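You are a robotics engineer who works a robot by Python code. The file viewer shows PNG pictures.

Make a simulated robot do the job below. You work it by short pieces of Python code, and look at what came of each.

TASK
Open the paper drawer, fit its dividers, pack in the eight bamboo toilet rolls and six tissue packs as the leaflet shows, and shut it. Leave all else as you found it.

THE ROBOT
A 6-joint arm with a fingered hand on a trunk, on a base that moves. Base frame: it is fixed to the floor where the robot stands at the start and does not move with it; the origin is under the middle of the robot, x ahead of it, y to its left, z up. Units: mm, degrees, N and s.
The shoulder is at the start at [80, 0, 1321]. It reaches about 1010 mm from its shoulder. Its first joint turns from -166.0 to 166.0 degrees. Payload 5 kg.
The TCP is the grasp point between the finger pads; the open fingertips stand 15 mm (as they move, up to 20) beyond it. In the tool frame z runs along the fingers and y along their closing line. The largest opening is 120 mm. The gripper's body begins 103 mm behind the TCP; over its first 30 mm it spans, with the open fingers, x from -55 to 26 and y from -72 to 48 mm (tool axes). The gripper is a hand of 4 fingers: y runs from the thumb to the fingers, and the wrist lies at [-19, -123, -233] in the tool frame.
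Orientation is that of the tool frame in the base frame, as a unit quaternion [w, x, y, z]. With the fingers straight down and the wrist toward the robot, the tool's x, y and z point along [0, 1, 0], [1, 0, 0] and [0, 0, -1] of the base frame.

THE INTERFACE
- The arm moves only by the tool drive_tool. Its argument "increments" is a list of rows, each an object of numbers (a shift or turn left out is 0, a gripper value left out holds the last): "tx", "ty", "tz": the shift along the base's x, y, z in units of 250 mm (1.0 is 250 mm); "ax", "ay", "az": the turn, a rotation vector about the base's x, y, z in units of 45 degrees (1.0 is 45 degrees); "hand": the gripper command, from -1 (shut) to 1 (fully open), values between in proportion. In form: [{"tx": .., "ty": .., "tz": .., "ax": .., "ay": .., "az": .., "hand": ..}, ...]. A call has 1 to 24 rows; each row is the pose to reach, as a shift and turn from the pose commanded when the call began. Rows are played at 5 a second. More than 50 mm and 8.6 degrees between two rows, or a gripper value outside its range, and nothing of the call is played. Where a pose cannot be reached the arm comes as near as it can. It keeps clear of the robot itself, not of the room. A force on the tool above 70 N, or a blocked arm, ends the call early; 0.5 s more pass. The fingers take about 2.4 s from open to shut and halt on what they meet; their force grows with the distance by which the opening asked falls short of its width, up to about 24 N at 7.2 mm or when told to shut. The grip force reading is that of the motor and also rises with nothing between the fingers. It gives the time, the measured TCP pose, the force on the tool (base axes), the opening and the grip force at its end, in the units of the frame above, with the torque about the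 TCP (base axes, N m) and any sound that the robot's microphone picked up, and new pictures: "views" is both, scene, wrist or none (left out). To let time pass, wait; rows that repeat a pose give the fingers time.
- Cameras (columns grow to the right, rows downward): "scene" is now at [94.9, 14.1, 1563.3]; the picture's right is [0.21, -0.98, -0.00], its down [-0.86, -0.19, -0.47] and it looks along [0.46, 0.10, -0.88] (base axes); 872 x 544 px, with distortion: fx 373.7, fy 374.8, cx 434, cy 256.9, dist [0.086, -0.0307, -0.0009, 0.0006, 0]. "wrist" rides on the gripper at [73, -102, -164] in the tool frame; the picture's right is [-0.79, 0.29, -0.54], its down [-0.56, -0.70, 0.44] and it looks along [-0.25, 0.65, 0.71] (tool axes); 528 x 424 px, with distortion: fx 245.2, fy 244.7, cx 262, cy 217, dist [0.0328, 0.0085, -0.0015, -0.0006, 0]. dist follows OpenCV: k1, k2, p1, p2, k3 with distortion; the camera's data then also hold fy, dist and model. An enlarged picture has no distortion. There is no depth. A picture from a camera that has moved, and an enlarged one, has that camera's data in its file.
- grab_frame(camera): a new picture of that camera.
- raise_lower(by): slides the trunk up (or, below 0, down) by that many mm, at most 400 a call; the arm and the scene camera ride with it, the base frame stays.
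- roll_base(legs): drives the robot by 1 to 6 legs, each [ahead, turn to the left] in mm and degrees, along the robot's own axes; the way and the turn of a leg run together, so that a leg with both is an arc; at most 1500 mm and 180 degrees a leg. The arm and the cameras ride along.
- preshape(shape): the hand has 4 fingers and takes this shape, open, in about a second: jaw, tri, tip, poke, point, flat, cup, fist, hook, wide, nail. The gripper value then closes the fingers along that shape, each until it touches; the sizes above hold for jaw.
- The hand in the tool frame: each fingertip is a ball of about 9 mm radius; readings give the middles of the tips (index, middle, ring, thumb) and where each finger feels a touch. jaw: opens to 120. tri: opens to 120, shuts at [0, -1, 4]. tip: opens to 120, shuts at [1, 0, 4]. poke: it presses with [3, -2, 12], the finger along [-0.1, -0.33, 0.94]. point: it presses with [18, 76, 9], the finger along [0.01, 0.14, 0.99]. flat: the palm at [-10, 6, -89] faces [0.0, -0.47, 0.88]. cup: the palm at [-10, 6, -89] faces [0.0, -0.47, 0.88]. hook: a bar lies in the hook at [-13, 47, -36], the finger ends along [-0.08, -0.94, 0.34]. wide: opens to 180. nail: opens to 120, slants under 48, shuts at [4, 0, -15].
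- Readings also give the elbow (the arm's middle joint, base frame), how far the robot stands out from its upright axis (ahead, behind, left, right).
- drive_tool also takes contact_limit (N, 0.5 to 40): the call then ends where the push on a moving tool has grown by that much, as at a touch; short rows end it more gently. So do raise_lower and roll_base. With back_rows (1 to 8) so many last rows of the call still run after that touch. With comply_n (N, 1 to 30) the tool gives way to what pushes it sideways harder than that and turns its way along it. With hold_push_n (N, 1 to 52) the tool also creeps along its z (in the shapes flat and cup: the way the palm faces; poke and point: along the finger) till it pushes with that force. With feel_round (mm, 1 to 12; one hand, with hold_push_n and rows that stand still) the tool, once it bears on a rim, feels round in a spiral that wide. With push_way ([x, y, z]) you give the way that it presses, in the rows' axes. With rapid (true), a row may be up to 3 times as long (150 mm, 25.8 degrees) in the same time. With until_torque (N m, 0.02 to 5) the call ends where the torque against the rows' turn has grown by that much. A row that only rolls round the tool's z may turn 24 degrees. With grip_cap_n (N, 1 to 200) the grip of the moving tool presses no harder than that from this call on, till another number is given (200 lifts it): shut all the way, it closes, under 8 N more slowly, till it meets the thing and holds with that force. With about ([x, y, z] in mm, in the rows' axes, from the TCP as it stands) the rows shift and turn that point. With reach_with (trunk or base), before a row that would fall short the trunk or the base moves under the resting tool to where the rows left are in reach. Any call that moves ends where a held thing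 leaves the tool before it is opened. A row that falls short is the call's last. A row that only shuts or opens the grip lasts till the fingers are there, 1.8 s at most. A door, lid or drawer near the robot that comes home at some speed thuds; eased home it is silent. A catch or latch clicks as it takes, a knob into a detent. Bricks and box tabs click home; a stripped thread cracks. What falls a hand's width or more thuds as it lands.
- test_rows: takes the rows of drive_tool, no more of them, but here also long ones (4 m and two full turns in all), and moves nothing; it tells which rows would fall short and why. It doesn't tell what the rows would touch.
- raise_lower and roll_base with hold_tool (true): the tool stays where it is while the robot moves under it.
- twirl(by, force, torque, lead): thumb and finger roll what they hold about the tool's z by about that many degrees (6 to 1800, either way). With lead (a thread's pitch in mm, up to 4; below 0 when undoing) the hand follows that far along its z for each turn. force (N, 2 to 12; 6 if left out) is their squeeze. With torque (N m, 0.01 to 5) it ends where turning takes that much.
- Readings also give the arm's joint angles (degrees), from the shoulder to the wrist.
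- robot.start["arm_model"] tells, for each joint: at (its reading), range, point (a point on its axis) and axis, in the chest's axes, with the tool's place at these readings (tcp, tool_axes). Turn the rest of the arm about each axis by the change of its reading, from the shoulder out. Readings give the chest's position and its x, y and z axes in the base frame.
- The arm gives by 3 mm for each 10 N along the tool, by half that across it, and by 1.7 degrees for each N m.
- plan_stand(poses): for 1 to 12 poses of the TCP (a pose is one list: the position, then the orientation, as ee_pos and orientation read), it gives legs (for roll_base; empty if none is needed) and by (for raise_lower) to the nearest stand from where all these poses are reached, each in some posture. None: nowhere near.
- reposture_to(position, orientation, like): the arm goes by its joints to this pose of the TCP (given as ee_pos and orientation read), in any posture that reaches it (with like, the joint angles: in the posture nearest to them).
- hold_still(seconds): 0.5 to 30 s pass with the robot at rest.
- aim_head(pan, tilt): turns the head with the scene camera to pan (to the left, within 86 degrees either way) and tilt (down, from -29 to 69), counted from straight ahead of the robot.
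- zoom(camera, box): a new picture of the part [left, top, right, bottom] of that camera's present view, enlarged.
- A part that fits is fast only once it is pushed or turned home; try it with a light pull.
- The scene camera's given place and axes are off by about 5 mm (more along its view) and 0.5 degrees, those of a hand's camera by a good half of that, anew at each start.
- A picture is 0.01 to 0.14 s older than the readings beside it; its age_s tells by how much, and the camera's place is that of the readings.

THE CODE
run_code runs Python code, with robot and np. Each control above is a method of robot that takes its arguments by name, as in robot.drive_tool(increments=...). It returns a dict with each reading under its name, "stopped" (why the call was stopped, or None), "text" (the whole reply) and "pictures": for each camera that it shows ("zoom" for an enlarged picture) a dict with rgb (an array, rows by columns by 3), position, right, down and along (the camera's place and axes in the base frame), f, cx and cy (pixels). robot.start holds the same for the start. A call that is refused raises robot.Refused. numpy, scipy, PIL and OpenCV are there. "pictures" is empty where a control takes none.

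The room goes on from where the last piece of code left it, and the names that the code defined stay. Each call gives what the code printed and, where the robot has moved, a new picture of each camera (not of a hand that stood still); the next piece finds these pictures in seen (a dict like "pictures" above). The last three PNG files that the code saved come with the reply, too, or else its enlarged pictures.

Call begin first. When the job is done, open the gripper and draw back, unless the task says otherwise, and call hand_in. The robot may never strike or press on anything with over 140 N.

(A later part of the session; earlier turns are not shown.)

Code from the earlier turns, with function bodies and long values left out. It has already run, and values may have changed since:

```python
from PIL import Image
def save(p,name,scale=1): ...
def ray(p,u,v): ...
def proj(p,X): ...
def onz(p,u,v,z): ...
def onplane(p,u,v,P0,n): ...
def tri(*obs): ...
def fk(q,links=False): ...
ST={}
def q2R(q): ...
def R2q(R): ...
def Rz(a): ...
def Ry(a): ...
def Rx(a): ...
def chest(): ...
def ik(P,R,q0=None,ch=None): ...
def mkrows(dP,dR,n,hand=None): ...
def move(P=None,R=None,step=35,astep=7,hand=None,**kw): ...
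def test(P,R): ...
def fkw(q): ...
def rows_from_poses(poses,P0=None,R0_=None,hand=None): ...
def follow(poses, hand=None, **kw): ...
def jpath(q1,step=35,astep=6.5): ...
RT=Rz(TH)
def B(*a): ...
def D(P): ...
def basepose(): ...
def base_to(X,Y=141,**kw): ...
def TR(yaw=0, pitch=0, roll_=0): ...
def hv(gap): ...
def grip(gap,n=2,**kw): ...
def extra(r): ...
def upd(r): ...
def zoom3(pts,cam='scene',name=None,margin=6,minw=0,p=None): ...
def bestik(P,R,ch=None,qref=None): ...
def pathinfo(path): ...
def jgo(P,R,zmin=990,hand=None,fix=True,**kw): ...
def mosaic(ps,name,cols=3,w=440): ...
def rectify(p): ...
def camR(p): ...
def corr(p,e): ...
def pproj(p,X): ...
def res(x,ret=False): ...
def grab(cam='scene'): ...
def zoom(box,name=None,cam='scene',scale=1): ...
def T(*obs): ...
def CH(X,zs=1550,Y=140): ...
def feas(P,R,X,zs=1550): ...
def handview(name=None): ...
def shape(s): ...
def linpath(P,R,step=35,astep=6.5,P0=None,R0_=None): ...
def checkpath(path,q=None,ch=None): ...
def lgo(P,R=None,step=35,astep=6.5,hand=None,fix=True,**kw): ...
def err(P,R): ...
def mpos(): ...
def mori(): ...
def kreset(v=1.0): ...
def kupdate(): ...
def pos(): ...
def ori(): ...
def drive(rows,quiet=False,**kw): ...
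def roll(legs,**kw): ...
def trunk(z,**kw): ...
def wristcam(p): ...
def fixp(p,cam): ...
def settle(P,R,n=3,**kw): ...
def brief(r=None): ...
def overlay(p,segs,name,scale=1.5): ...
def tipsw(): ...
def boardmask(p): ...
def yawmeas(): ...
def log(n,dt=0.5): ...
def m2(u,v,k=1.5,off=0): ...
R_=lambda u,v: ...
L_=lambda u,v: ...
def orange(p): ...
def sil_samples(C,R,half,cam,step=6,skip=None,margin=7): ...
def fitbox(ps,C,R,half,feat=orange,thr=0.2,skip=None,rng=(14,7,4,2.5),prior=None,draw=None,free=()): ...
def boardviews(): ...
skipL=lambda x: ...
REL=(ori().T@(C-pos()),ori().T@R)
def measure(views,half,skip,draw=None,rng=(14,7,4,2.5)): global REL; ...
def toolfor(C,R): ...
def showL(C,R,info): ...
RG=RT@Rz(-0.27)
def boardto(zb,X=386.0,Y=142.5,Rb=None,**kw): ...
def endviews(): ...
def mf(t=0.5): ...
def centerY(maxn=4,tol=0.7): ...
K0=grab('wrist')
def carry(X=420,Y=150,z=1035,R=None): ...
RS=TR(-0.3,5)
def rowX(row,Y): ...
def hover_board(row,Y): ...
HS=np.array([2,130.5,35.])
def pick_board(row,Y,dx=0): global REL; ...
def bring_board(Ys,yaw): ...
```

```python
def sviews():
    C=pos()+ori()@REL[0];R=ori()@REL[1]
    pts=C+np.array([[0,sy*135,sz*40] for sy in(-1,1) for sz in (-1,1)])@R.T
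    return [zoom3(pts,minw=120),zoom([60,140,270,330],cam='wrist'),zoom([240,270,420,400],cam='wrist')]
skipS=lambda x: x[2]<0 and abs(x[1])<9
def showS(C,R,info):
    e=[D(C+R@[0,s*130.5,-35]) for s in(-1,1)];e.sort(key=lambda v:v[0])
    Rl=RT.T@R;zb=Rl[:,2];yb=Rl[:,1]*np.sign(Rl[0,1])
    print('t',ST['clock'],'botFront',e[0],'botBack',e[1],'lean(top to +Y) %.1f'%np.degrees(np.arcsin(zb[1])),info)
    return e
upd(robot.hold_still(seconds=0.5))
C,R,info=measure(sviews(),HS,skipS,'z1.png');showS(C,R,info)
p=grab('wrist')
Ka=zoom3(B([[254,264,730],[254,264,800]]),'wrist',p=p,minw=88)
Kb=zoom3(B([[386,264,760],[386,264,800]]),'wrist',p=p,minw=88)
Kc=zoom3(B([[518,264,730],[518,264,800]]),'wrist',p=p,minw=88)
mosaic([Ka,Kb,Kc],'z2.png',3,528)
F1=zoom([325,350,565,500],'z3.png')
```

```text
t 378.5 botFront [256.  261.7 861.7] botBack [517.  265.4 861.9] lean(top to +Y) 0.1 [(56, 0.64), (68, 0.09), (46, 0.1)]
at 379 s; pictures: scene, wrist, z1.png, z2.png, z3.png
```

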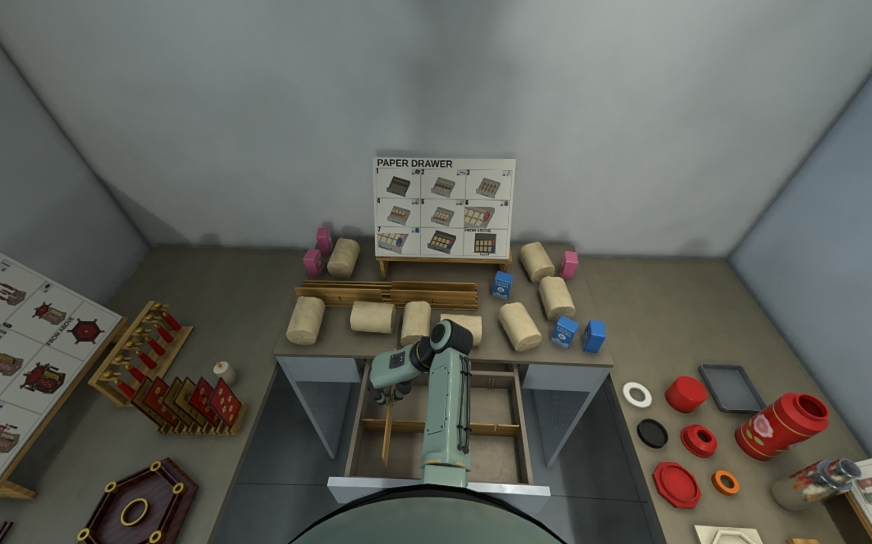

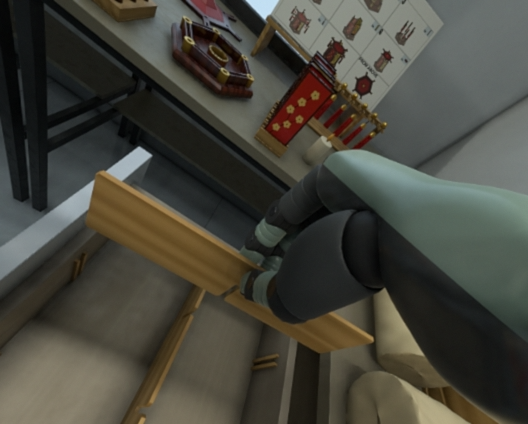

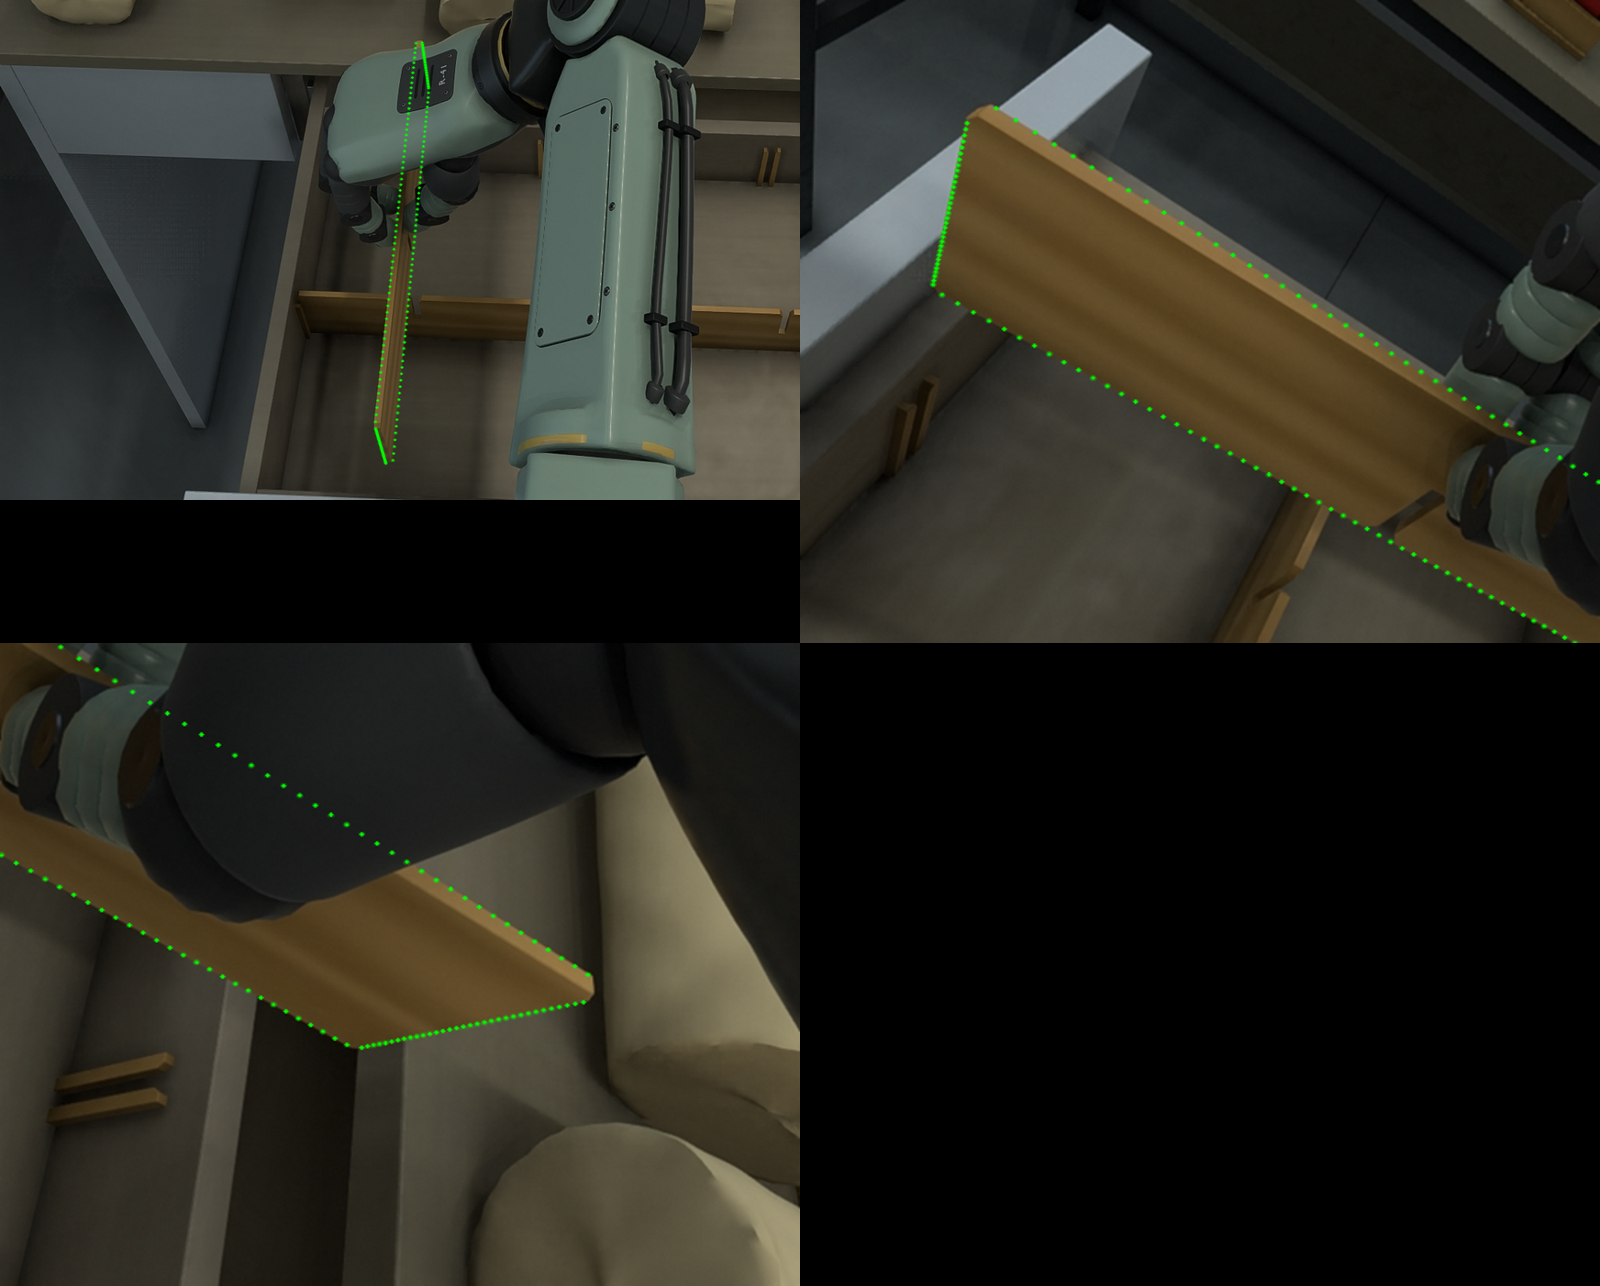

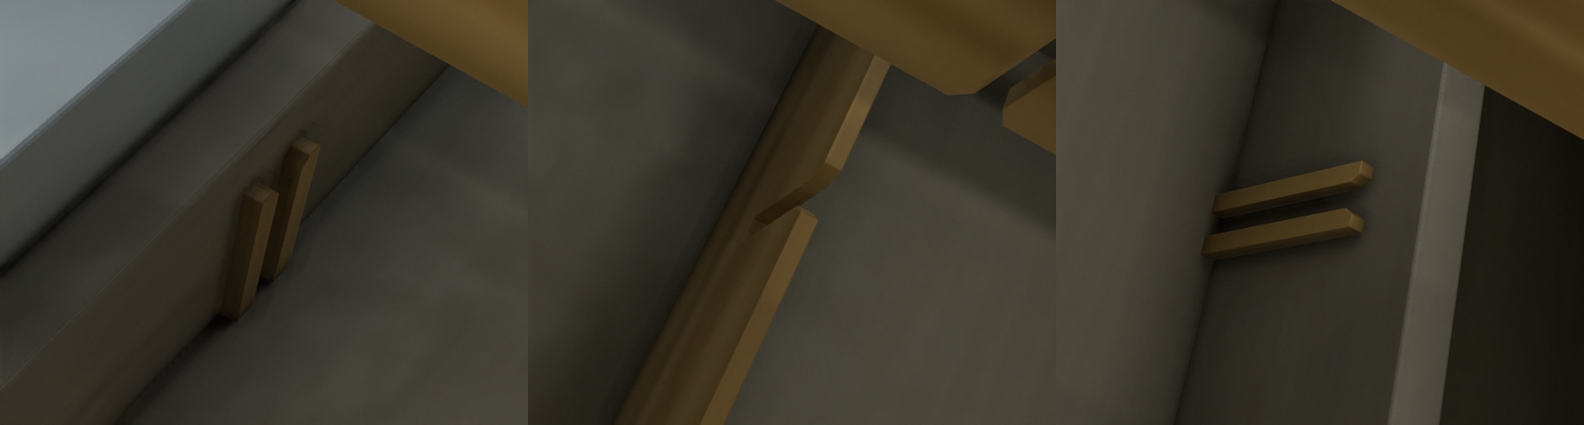

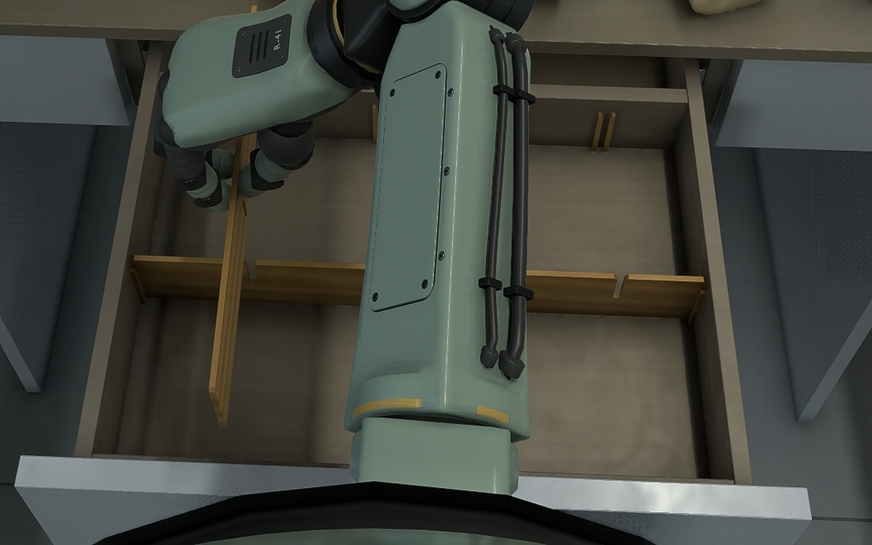

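```python
def onX(p,u,v,X): return D(onplane(p,u,v,B(X,0,0),B(1,0,0)))
def onY(p,u,v,Y): return D(onplane(p,u,v,B(0,Y,0),B(0,1,0)))
for nm,p,pts,z in [('front',Ka,[(306,144),(260,190)],787),('slot',Kb,[(832-528,168),(811-528,213)],795.5),('back',Kc,[(1370-1056,169),(1360-1056,228)],787)]:
    a=[D(onz(p,u,v,z)) for u,v in pts];print(nm,a,np.mean(a,0))
print('front wall inner top edge',D(onz(Ka,180,212,806)),'back',D(onz(Kc,1415-1056,270,806)))
print('scene: slot1',D(onz(F1,251.5,279,761.5)),'slot4',D(onz(F1,617,298,761.5)),'g4',D(onz(F1,606.5,113,787)),'back wall',D(onz(F1,600,101,806)),'front wall',D(onz(F1,620,477,806)),D(onz(F1,200,456.5,806)))
print('walls',D(onz(F1,112,345,806)),D(onz(F1,720,360,806)))
```

```text
front [array([255.5, 270.8, 787. ]), array([255.4, 260.4, 787. ])] [255.4 265.6 787. ]
slot [array([385.7, 269.7, 795.5]), array([385.7, 260.5, 795.5])] [385.7 265.1 795.5]
back [array([516. , 270.5, 787. ]), array([516.2, 258.6, 787. ])] [516.1 264.5 787. ]
front wall inner top edge [253.1 245.1 806. ] back [518.  249.5 806. ]
scene: slot1 [387.8 266.2 761.5] slot4 [382.6  -5.6 761.5] g4 [516.2  -5.4 787. ] back wall [516.2   1.7 806. ] front wall [251.9   7.9 806. ] [255.2 282.3 806. ]
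walls [322.6 352.6 806. ] [326.1 -66.7 806. ]
at 379 s; pictures: none, as the robot has not moved
```

```python
XM=385.8
def slotX(Ys): return XM+(Ys-265)*0.0047
def sto(zb,Ys,yaw,dx=0,**kw):
    Pt,Rt=toolfor(B(slotX(Ys)+dx,Ys,zb+35),RG@Rz(yaw))
    return follow(linpath(Pt,Rt,kw.pop('step',3),0.8),**kw)
def smeas(draw=None,rng=(8,4,2.5)):
    upd(robot.hold_still(seconds=0.5))
    C,R,info=measure(sviews(),HS,skipS,draw,rng=rng);return showS(C,R,info)
def serr(e,Ys):
    return max(abs(e[0][1]-Ys-0.6),abs(e[1][1]-Ys+0.6)),abs((e[0][0]+e[1][0])/2-slotX(Ys)),abs(e[0][2]-e[1][2])
def align(zb,Ys,yaw,n=4,**kw):
    for i in range(n):
        r=sto(zb,Ys,yaw,**kw);e=smeas();a=serr(e,Ys)
        if a[0]<1.3 and a[1]<0.8 and a[2]<3 and not r['stopped']: return True
    return False
sto(822,265.1,90,step=8)
smeas()
ok=align(811,265.1,90);print(ok)
if ok:
    r=sto(790,265.1,90,contact_limit=3);brief();e=smeas('z1.png')
```

```text
t 380.5 botFront [255.4 267.1 819.2] botBack [516.4 263.6 822.6] lean(top to +Y) 0.0 [(54, 0.63), (67, 0.13), (47, 0.21)]
t 382.1 botFront [255.5 266.5 810.3] botBack [516.5 264.4 811.9] lean(top to +Y) -0.0 [(42, 0.53), (69, 0.21), (46, 0.32)]
True
t 384.2 cmd [388.  265.9 853.5] meas [389.  266.6 853.7] F [-0.3 -0.   0. ] T [0.0, -0.02, -0.01] gap 1.1 gf 13.9 q [4, 13, 0, 69, 42, -86, -96]
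t 384.7 botFront [255.4 266.6 792. ] botBack [516.3 264.1 788.2] lean(top to +Y) -0.3 [(46, 0.62), (67, 0.14), (46, 0.19)]
at 385 s; pictures: scene, wrist, z1.png
```

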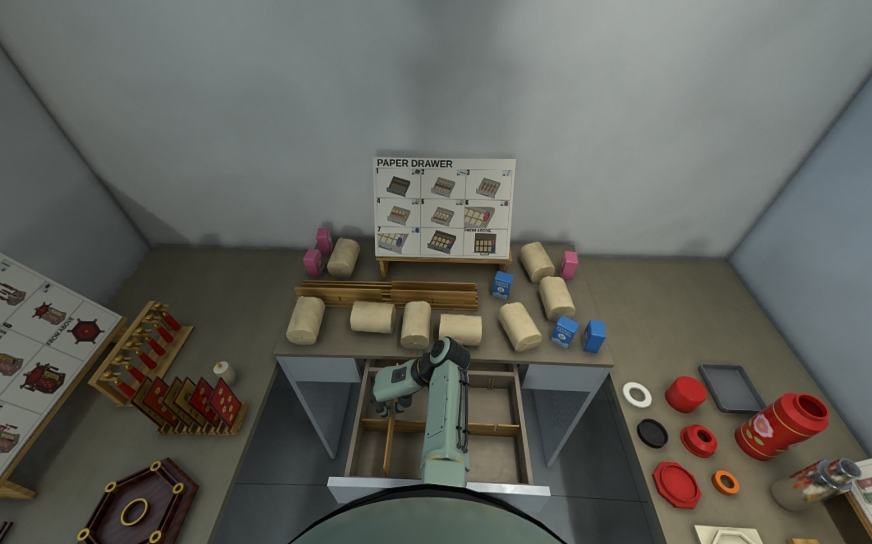

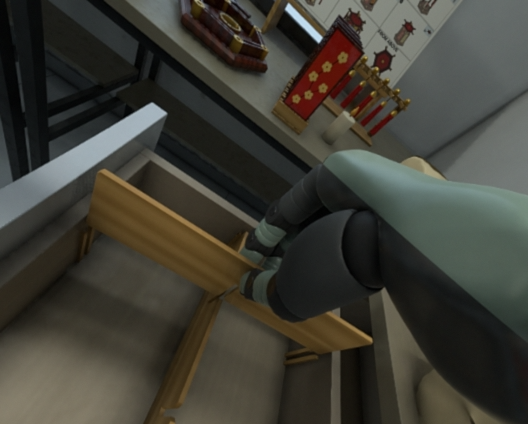

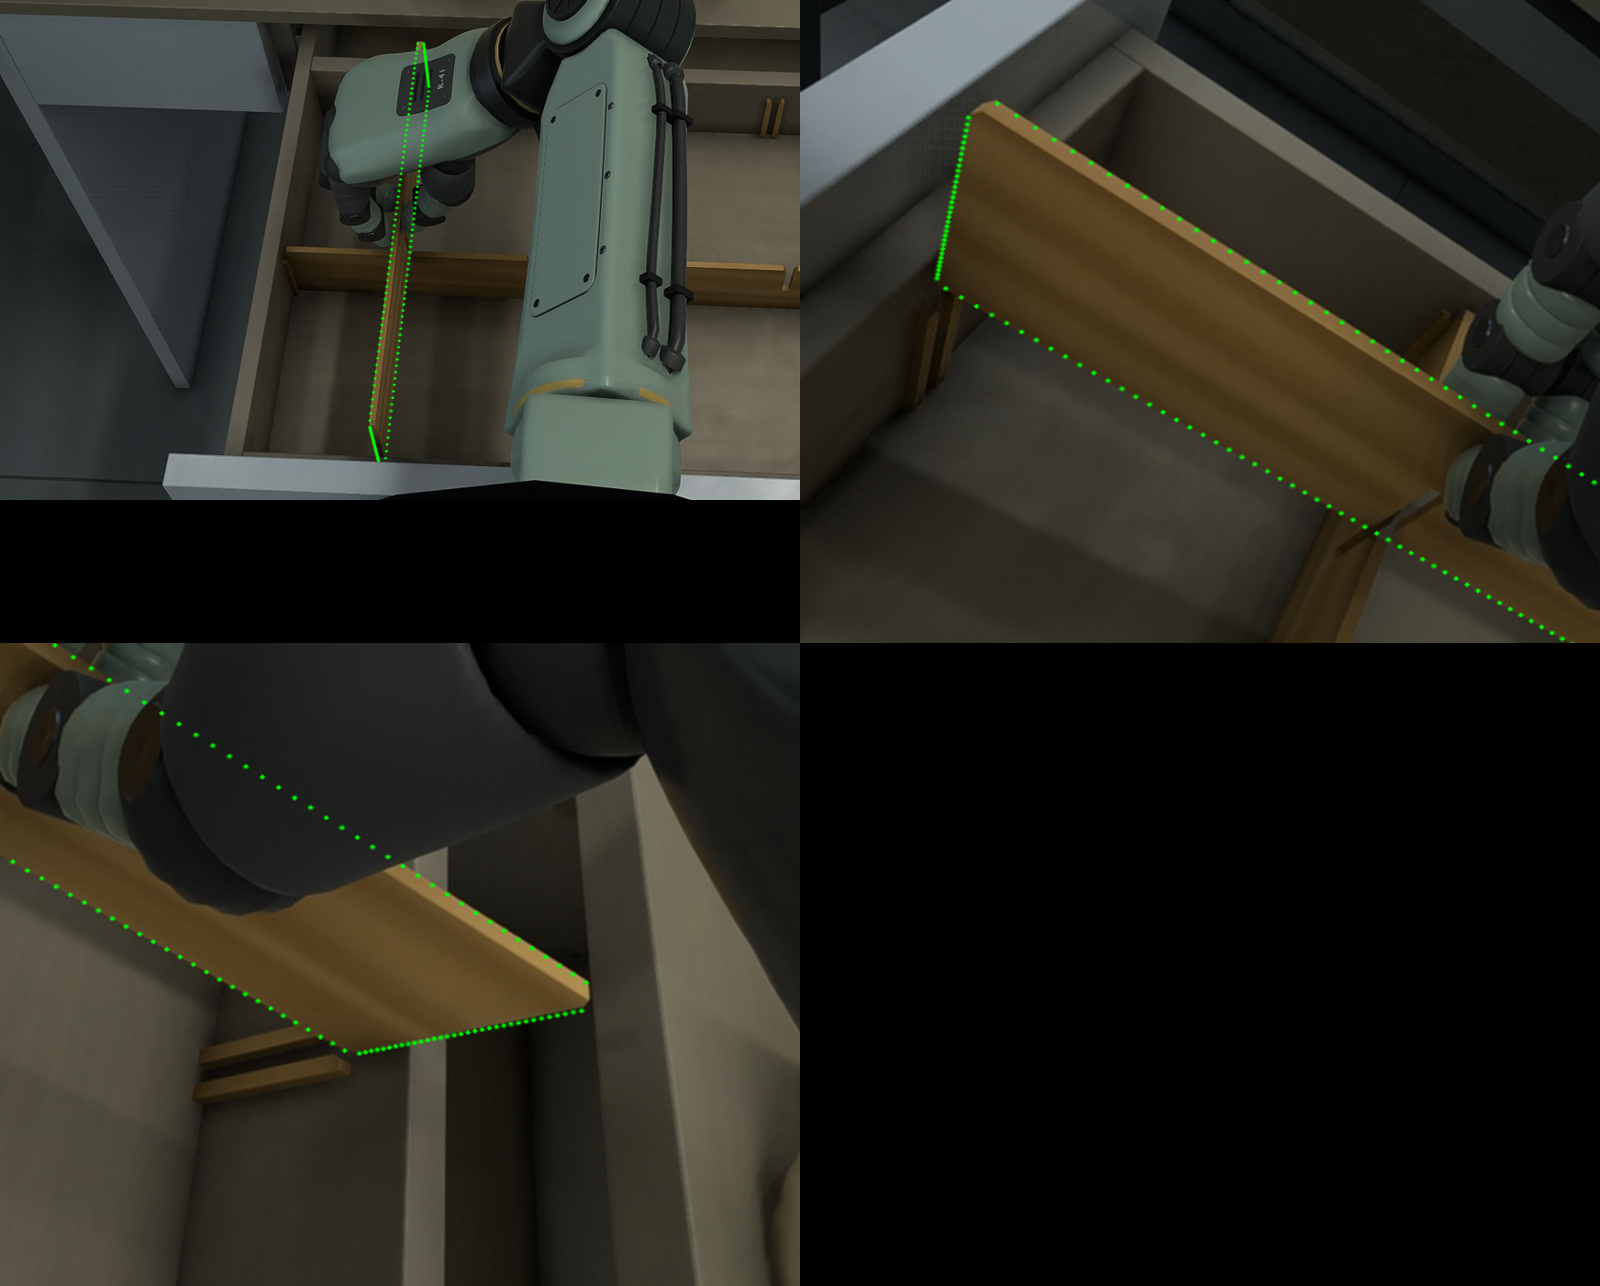

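```python
def centerXY(maxn=3,tol=0.8):
    for i in range(maxn):
        f=mf()
        g=np.where(np.abs(f[:2])>tol,np.clip(f[:2]*0.35,-1.2,1.2)+0.15*np.sign(f[:2]),0)
        if not g.any(): break
        move(pos()+B(g[0],g[1],0),ori())
    print('   f',f,'cmd',D(pos()));return f
def sink(zend=788.5):
    for i in range(9):
        d=min(12,pos()[2]-zend+3)
        r=move(pos()+[0,0,-d],ori(),step=2.5,contact_limit=3.5)
        f=centerXY()
        if f[2]>1.5 or pos()[2]<zend+1: break
    return f
def sends(Ys):
    p=grab('wrist')
    Ka=zoom3(B([[254,Ys,730],[254,Ys,800]]),'wrist',p=p,minw=88)
    Kb=zoom3(B([[386,Ys,730],[386,Ys,800]]),'wrist',p=p,minw=88)
    Kc=zoom3(B([[518,Ys,730],[518,Ys,800]]),'wrist',p=p,minw=88)
    mosaic([Ka,Kb,Kc],'z2.png',3,528)
sto(787,265.0,90,contact_limit=3)
sink();sends(265)
```

```text
>> stopped in row 5: the force on the tool changed by as much as was aske []
   f [-0.1  0.1 -0.7] cmd [388.9 266.3 843.9]
   f [ 0.1  0.2 -0.2] cmd [387.6 265.5 831.4]
   f [ 0.  -0.  -0.3] cmd [388.3 265.6 819.6]
  >> stopped in row 5: the force on the tool changed by as much as was aske []
   f [-0.5 -0.2  0.4] cmd [387.6 265.5 811.9]
  >> stopped in row 3: the force on the tool changed by as much as was aske []
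   f [-0.2  0.2  0.8] cmd [387.5 265.5 811.9]
  >> stopped in row 2: the force on the tool changed by as much as was aske []
   f [-0.5  0.1  0.8] cmd [387.6 265.  811.9]
  >> stopped in row 2: the force on the tool changed by as much as was aske []
   f [-0.3 -0.3  0.7] cmd [388.2 265.4 811.7]
  >> stopped in row 2: the force on the tool changed by as much as was aske []
   f [-0.3  0.2  0.9] cmd [388.2 265.3 811.6]
  >> stopped in row 2: the force on the tool changed by as much as was aske []
   f [-0.2 -0.3  1. ] cmd [388.4 265.7 811.6]
at 406 s; pictures: scene, wrist, z2.png
```

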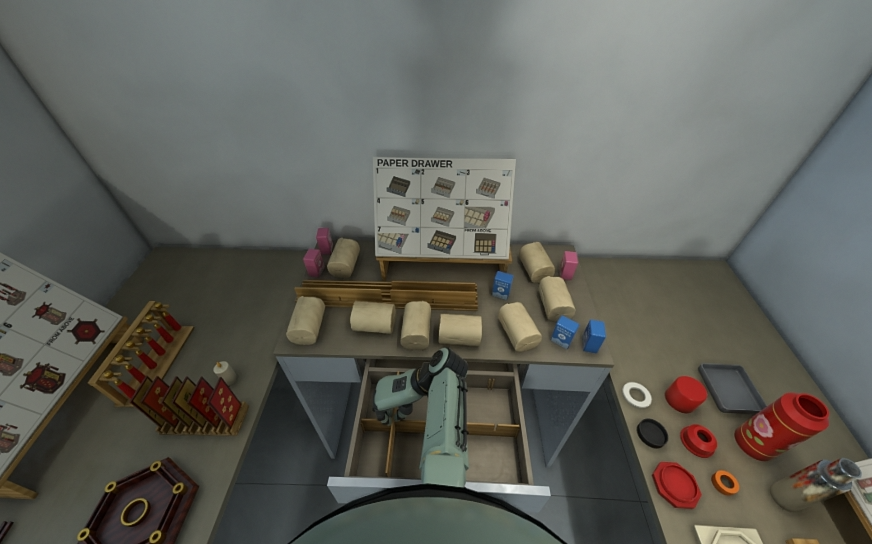

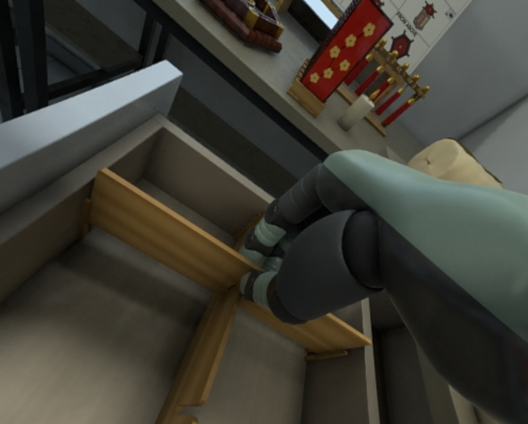

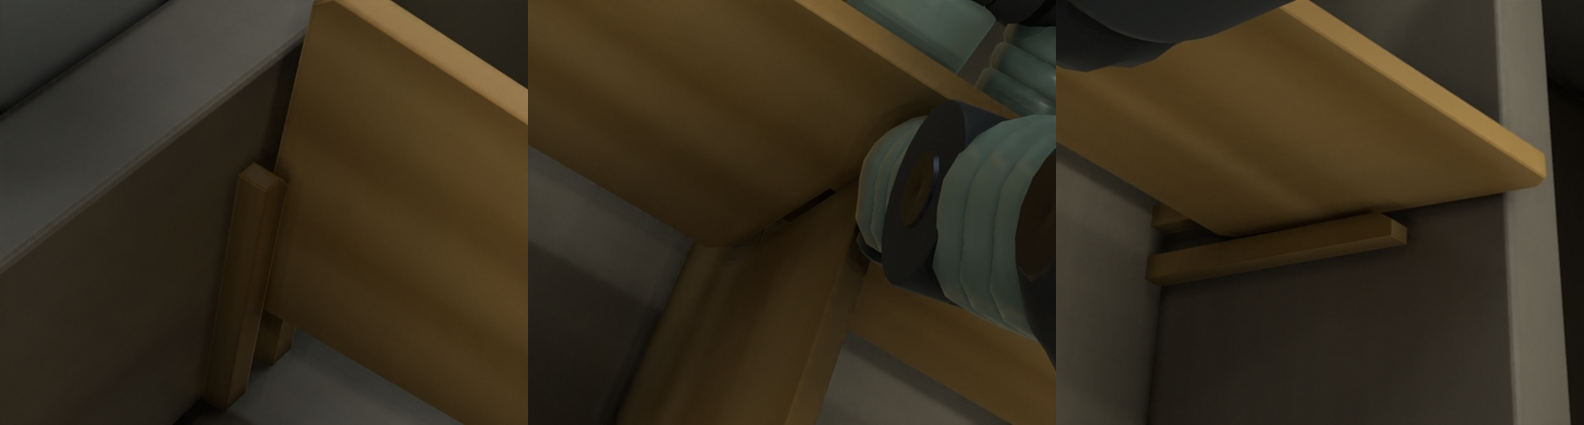

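```python
move(pos()+[0,0,1],ori())
r=grip(16,2);print(extra(r));brief()
move(pos()+[0,0,40],ori(),step=10)
upd(robot.hold_still(seconds=0.5));sends(265)
```

```text
[]
t 408.1 cmd [388.5 265.4 812.6] meas [388.7 265.1 813. ] F [ 0.4 -1.1  1. ] T [-0.03, -0.0, 0.0] gap 15.8 gf 0.0 q [4, 15, 0, 59, 42, -80, -102]
at 410 s; pictures: scene, wrist, z2.png
```

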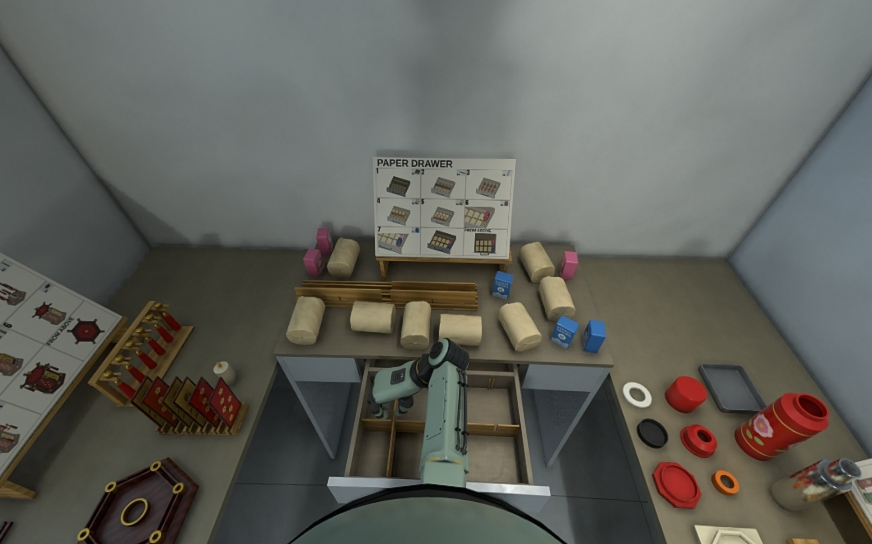

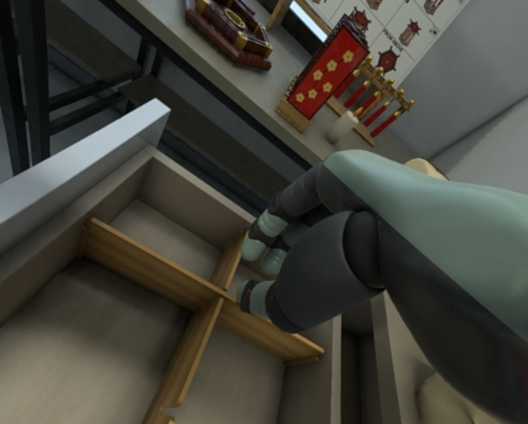

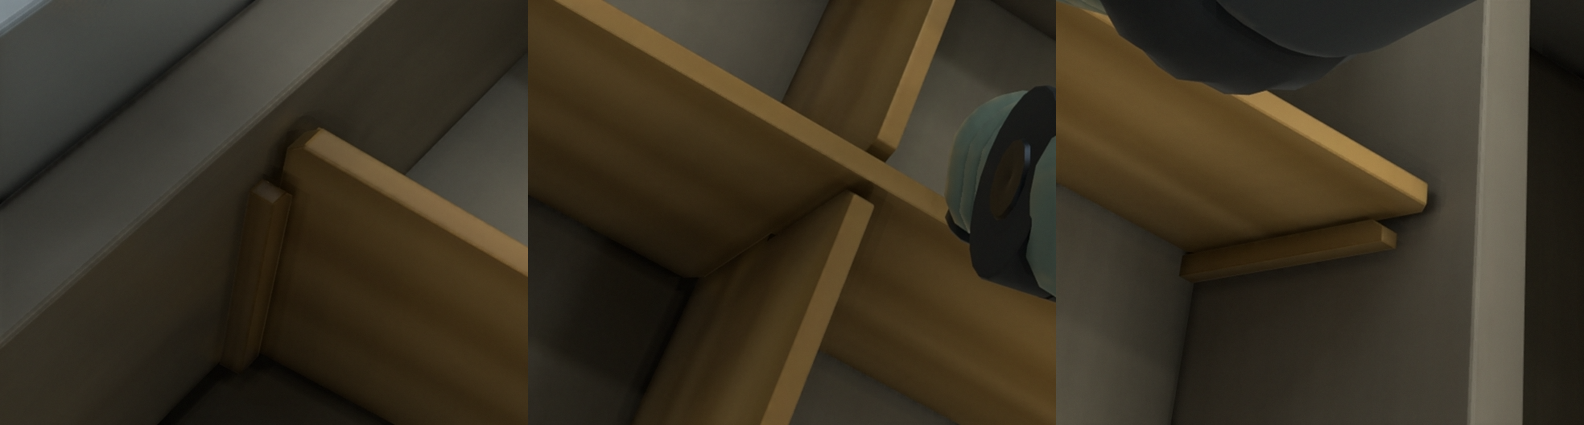

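```python
def leave_drawer():
    P=D(pos());y=np.degrees(np.arctan2(*(RT.T@ori())[[1,0],1]))
    lgo(B(P[0],P[1],max(P[2],900)),None,fix=False)
    lgo(B(400,(P[1]+150)/2,980),TR(y*0.35,5),fix=False);carry()
def base_to(X,Y=141,**kw):
    (x,y),h=basepose()
    d=X-x
    want=np.degrees(np.arctan((Y-y)/d)) if abs(d)>100 and abs(Y-y)>12 else 0
    want=float(np.clip(want,-3,3))
    legs=[]
    if abs(want-h)>1.2: legs.append([0,float(want-h)])
    legs.append([float(d),0])
    r=roll(legs,**kw);print('desk frame',basepose());return r
leave_drawer();base_to(50)
hover_board(2,171.3)
```

```text
desk frame (array([ 49.6, 141.6]), 0.29999999999999893)
t 420.1 cmd [745.6 171.4 985.3] meas [744.8 171.9 986.7] F [ 0.3 -0.1  1.1] T [0.01, -0.03, -0.02] gap 12.6 gf 0.0 q [-1, 14, 0, 90, -1, -62, 2]
at 420 s; pictures: scene, wrist, z1.png
```

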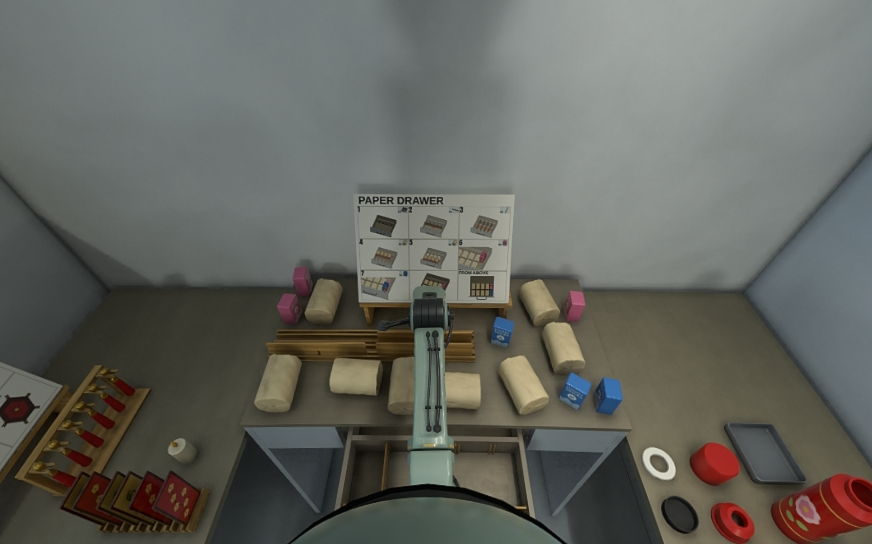

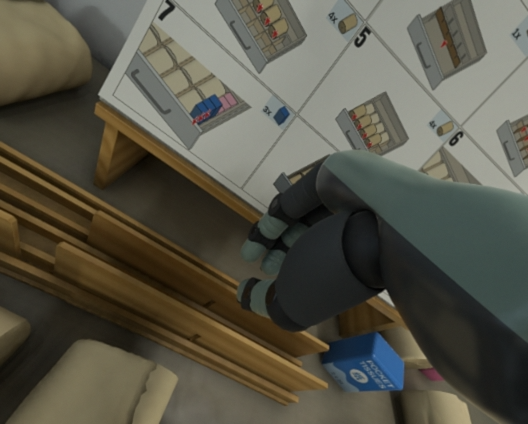

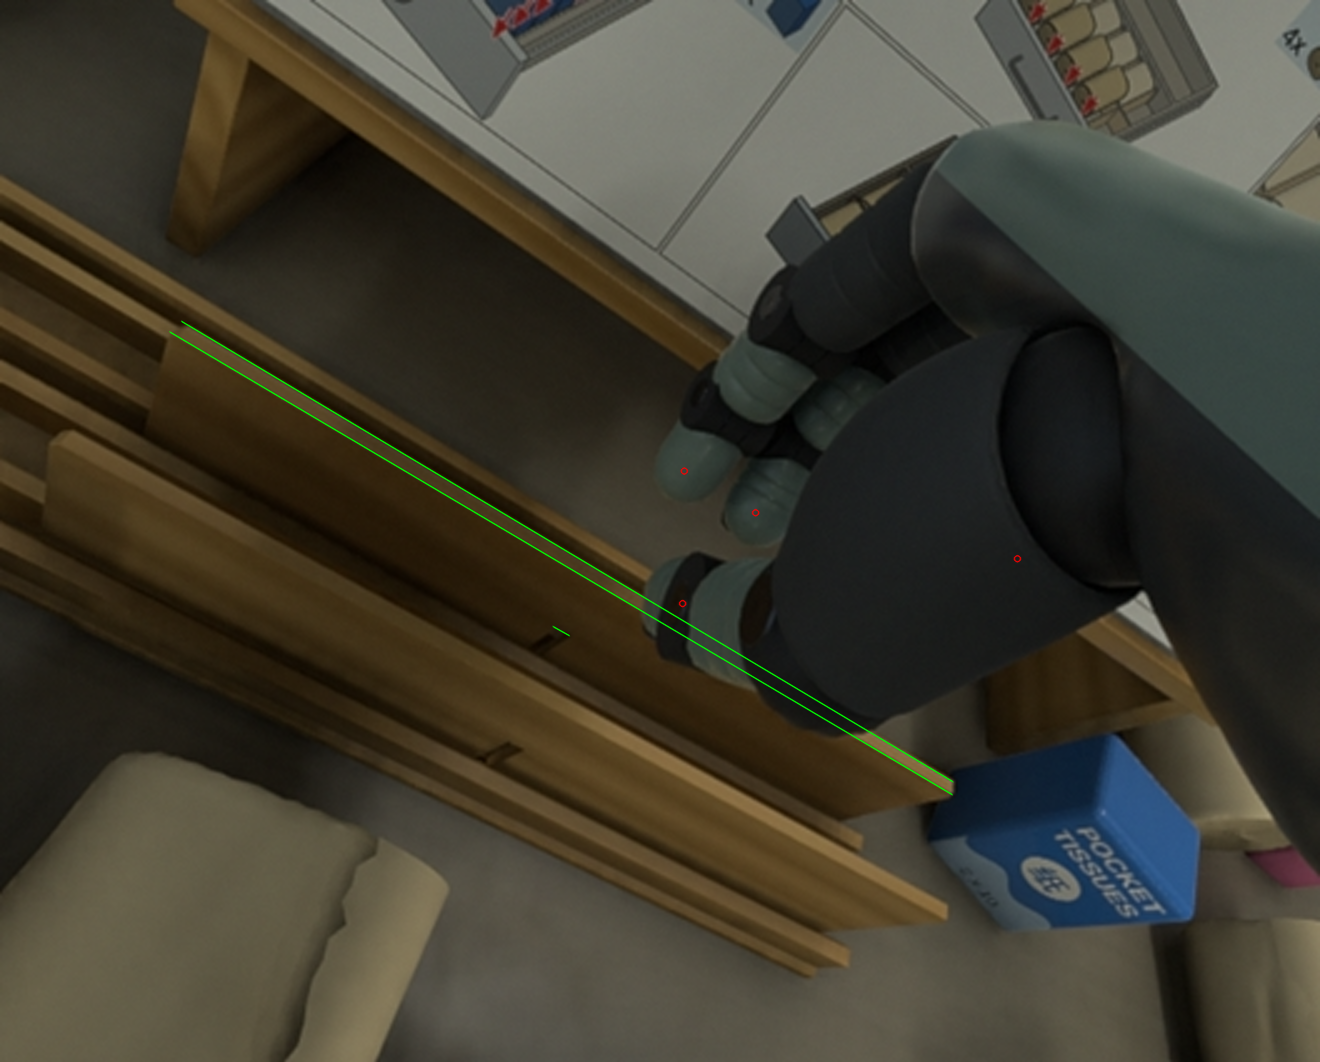

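```python
pick_board(2,171.3)
bring_board(175.1,90)
smeas('z1.png',rng=(14,7,4,2.5))
def targets(Ys):
    p=grab('wrist')
    Ks=[zoom3(B([[X,Ys,760],[X,Ys,800]]),'wrist',p=p,minw=88) for X in (254,386,518)]
    ims=[]
    for K,X,dy,z in zip(Ks,(slotX(Ys)-130.3,slotX(Ys),slotX(Ys)+130.3),(0.6,0,-0.6),(787,795.5,787)):
        overlay(K,[B([[X+s*2,Ys+dy+t*5.3,z] for s in(-1,1)]) for t in(-1,1)],'tmp.png',1);ims.append(np.array(Image.open('tmp.png')))
    mosaic(ims,'z2.png',3,528);return Ks
import os
Ks=targets(175.1);os.remove('tmp.png')
```

```text
t 423.8 cmd [748.4 171.3 930.6] meas [746.2 171.1 931. ] F [-0.   0.1  0.1] T [-0.02, -0.02, 0.01] gap 12.6 gf 0.2 q [-1, 14, 0, 81, -2, -53, 2]
t 425.1 cmd [748.4 171.3 930.6] meas [746.3 171.  931.1] F [-0.5  0.1  0.2] T [0.02, -0.02, -0.02] gap 0.4 gf 14.6 q [-1, 14, 0, 81, -2, -53, 2]
[[12.6, 7.7, 4.9], [-10.9, 8.1, 4.2], [-32.9, -8.2, -70.1], [-0.6, -9.5, 3.4]] [[11.9, 1.1, 4.9], [-10.6, 0.7, 3.5], None, [-0.1, -3.2, 3.6]]
t 427.1 cmd [748.5 171.4 954.5] meas [749.  172.3 954.2] F [ 0.3 -0.8 -0.4] T [-0.01, 0.01, 0.02] gap 0.0 gf 14.0 q [-1, 14, 0, 85, -2, -57, 2]
desk frame (array([-133. ,  136.1]), 0.29999999999999893)
t 432.8 cmd [ 395.3  148.9 1033.9] meas [ 395.3  148.9 1033.9] F [ 0.4 -0.1 -0.9] T [0.0, 0.05, -0.03] gap 0.0 gf 13.9 q [2, -8, 0, 125, 1, -74, -1]
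t 437.6 cmd [386.1 175.3 925.8] meas [386.2 175.7 927.3] F [-0.8 -0.2 -0.2] T [-0.02, 0.05, -0.03] gap 0.0 gf 14.4 q [14, 12, 0, 82, 42, -102, -96]
t 438.1 botFront [256.7 171.1 860.3] botBack [517.6 178.1 862.3] lean(top to +Y) 0.2 [(59, 0.98), (67, 0.14), (46, 0.14)]
at 438 s; pictures: scene, wrist, z1.png, z2.png
```

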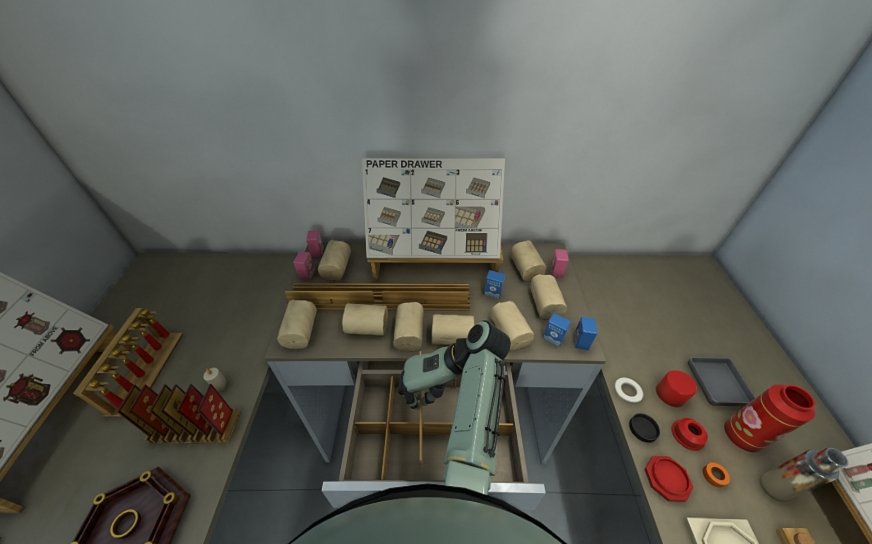

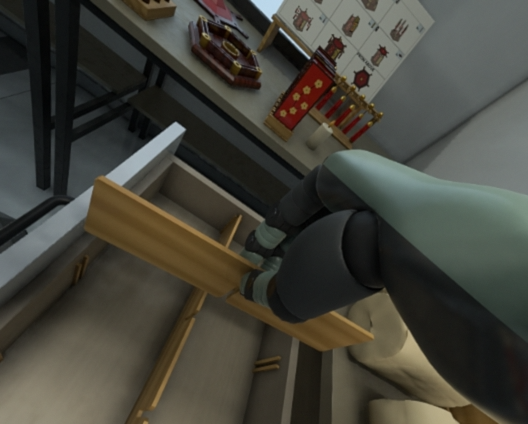

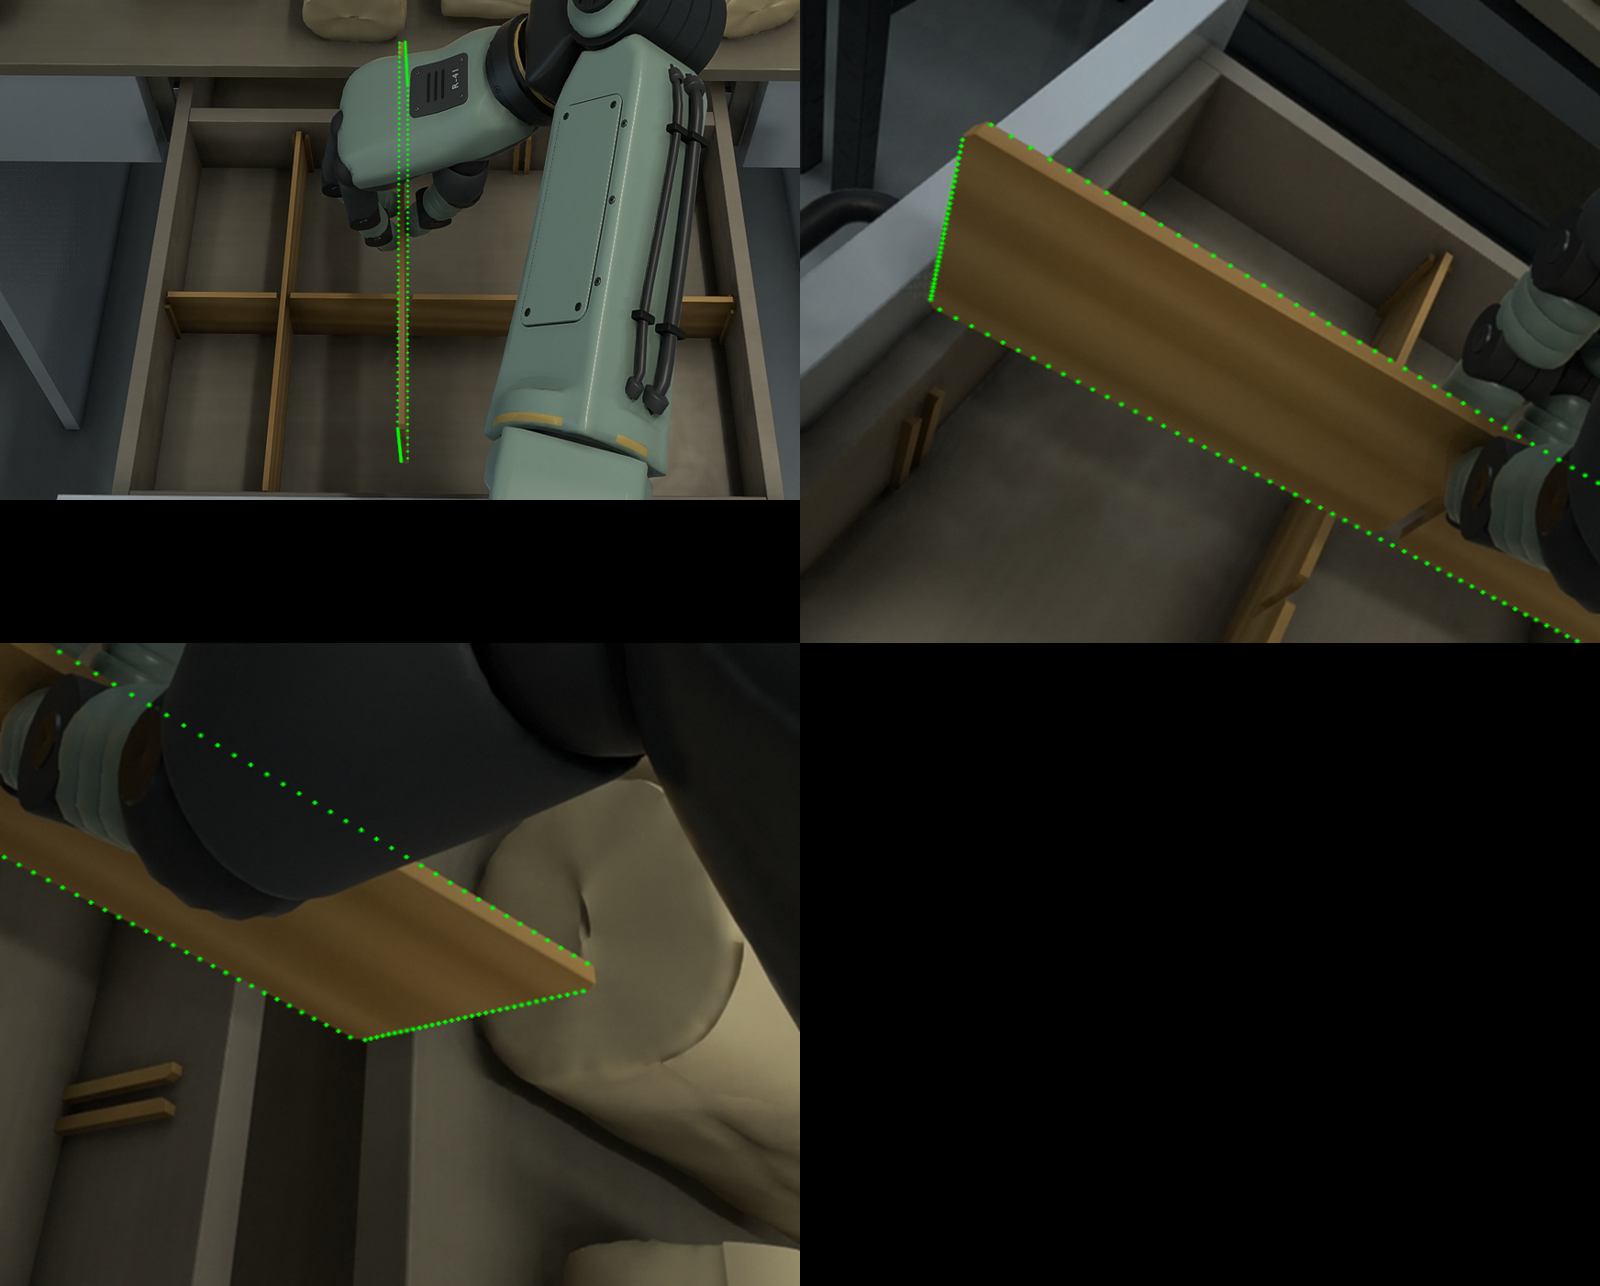

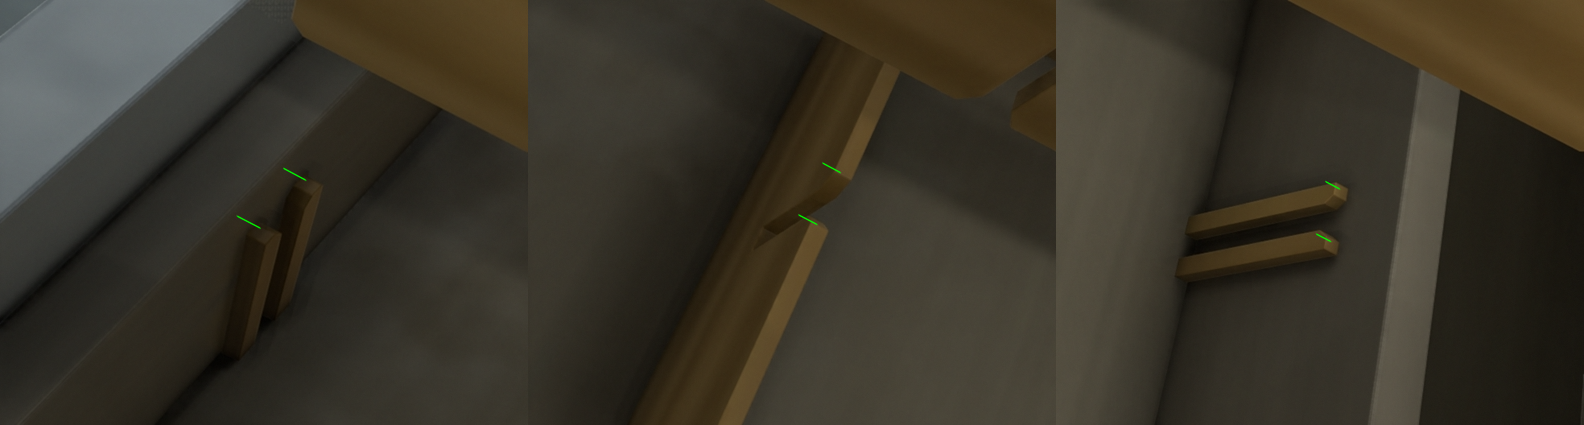

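```python
sto(840,175.1,90,step=8);settle(pos(),ori(),5);smeas()
Ks=targets(175.1);os.remove('tmp.png')
F1=zoom([315,350,555,500])
overlay(F1,[B([[517.9,352.5,806],[516,-67.5,806]]),B([[253.9,352.5,806],[252,-67.5,806]])],'z1.png',1.5)
```

```text
t 444.3 botFront [254.8 175.1 841. ] botBack [515.8 174.9 840.5] lean(top to +Y) -0.2 [(53, 0.59), (66, 0.25), (47, 0.2)]
at 444 s; pictures: scene, wrist, z2.png, z1.png
```

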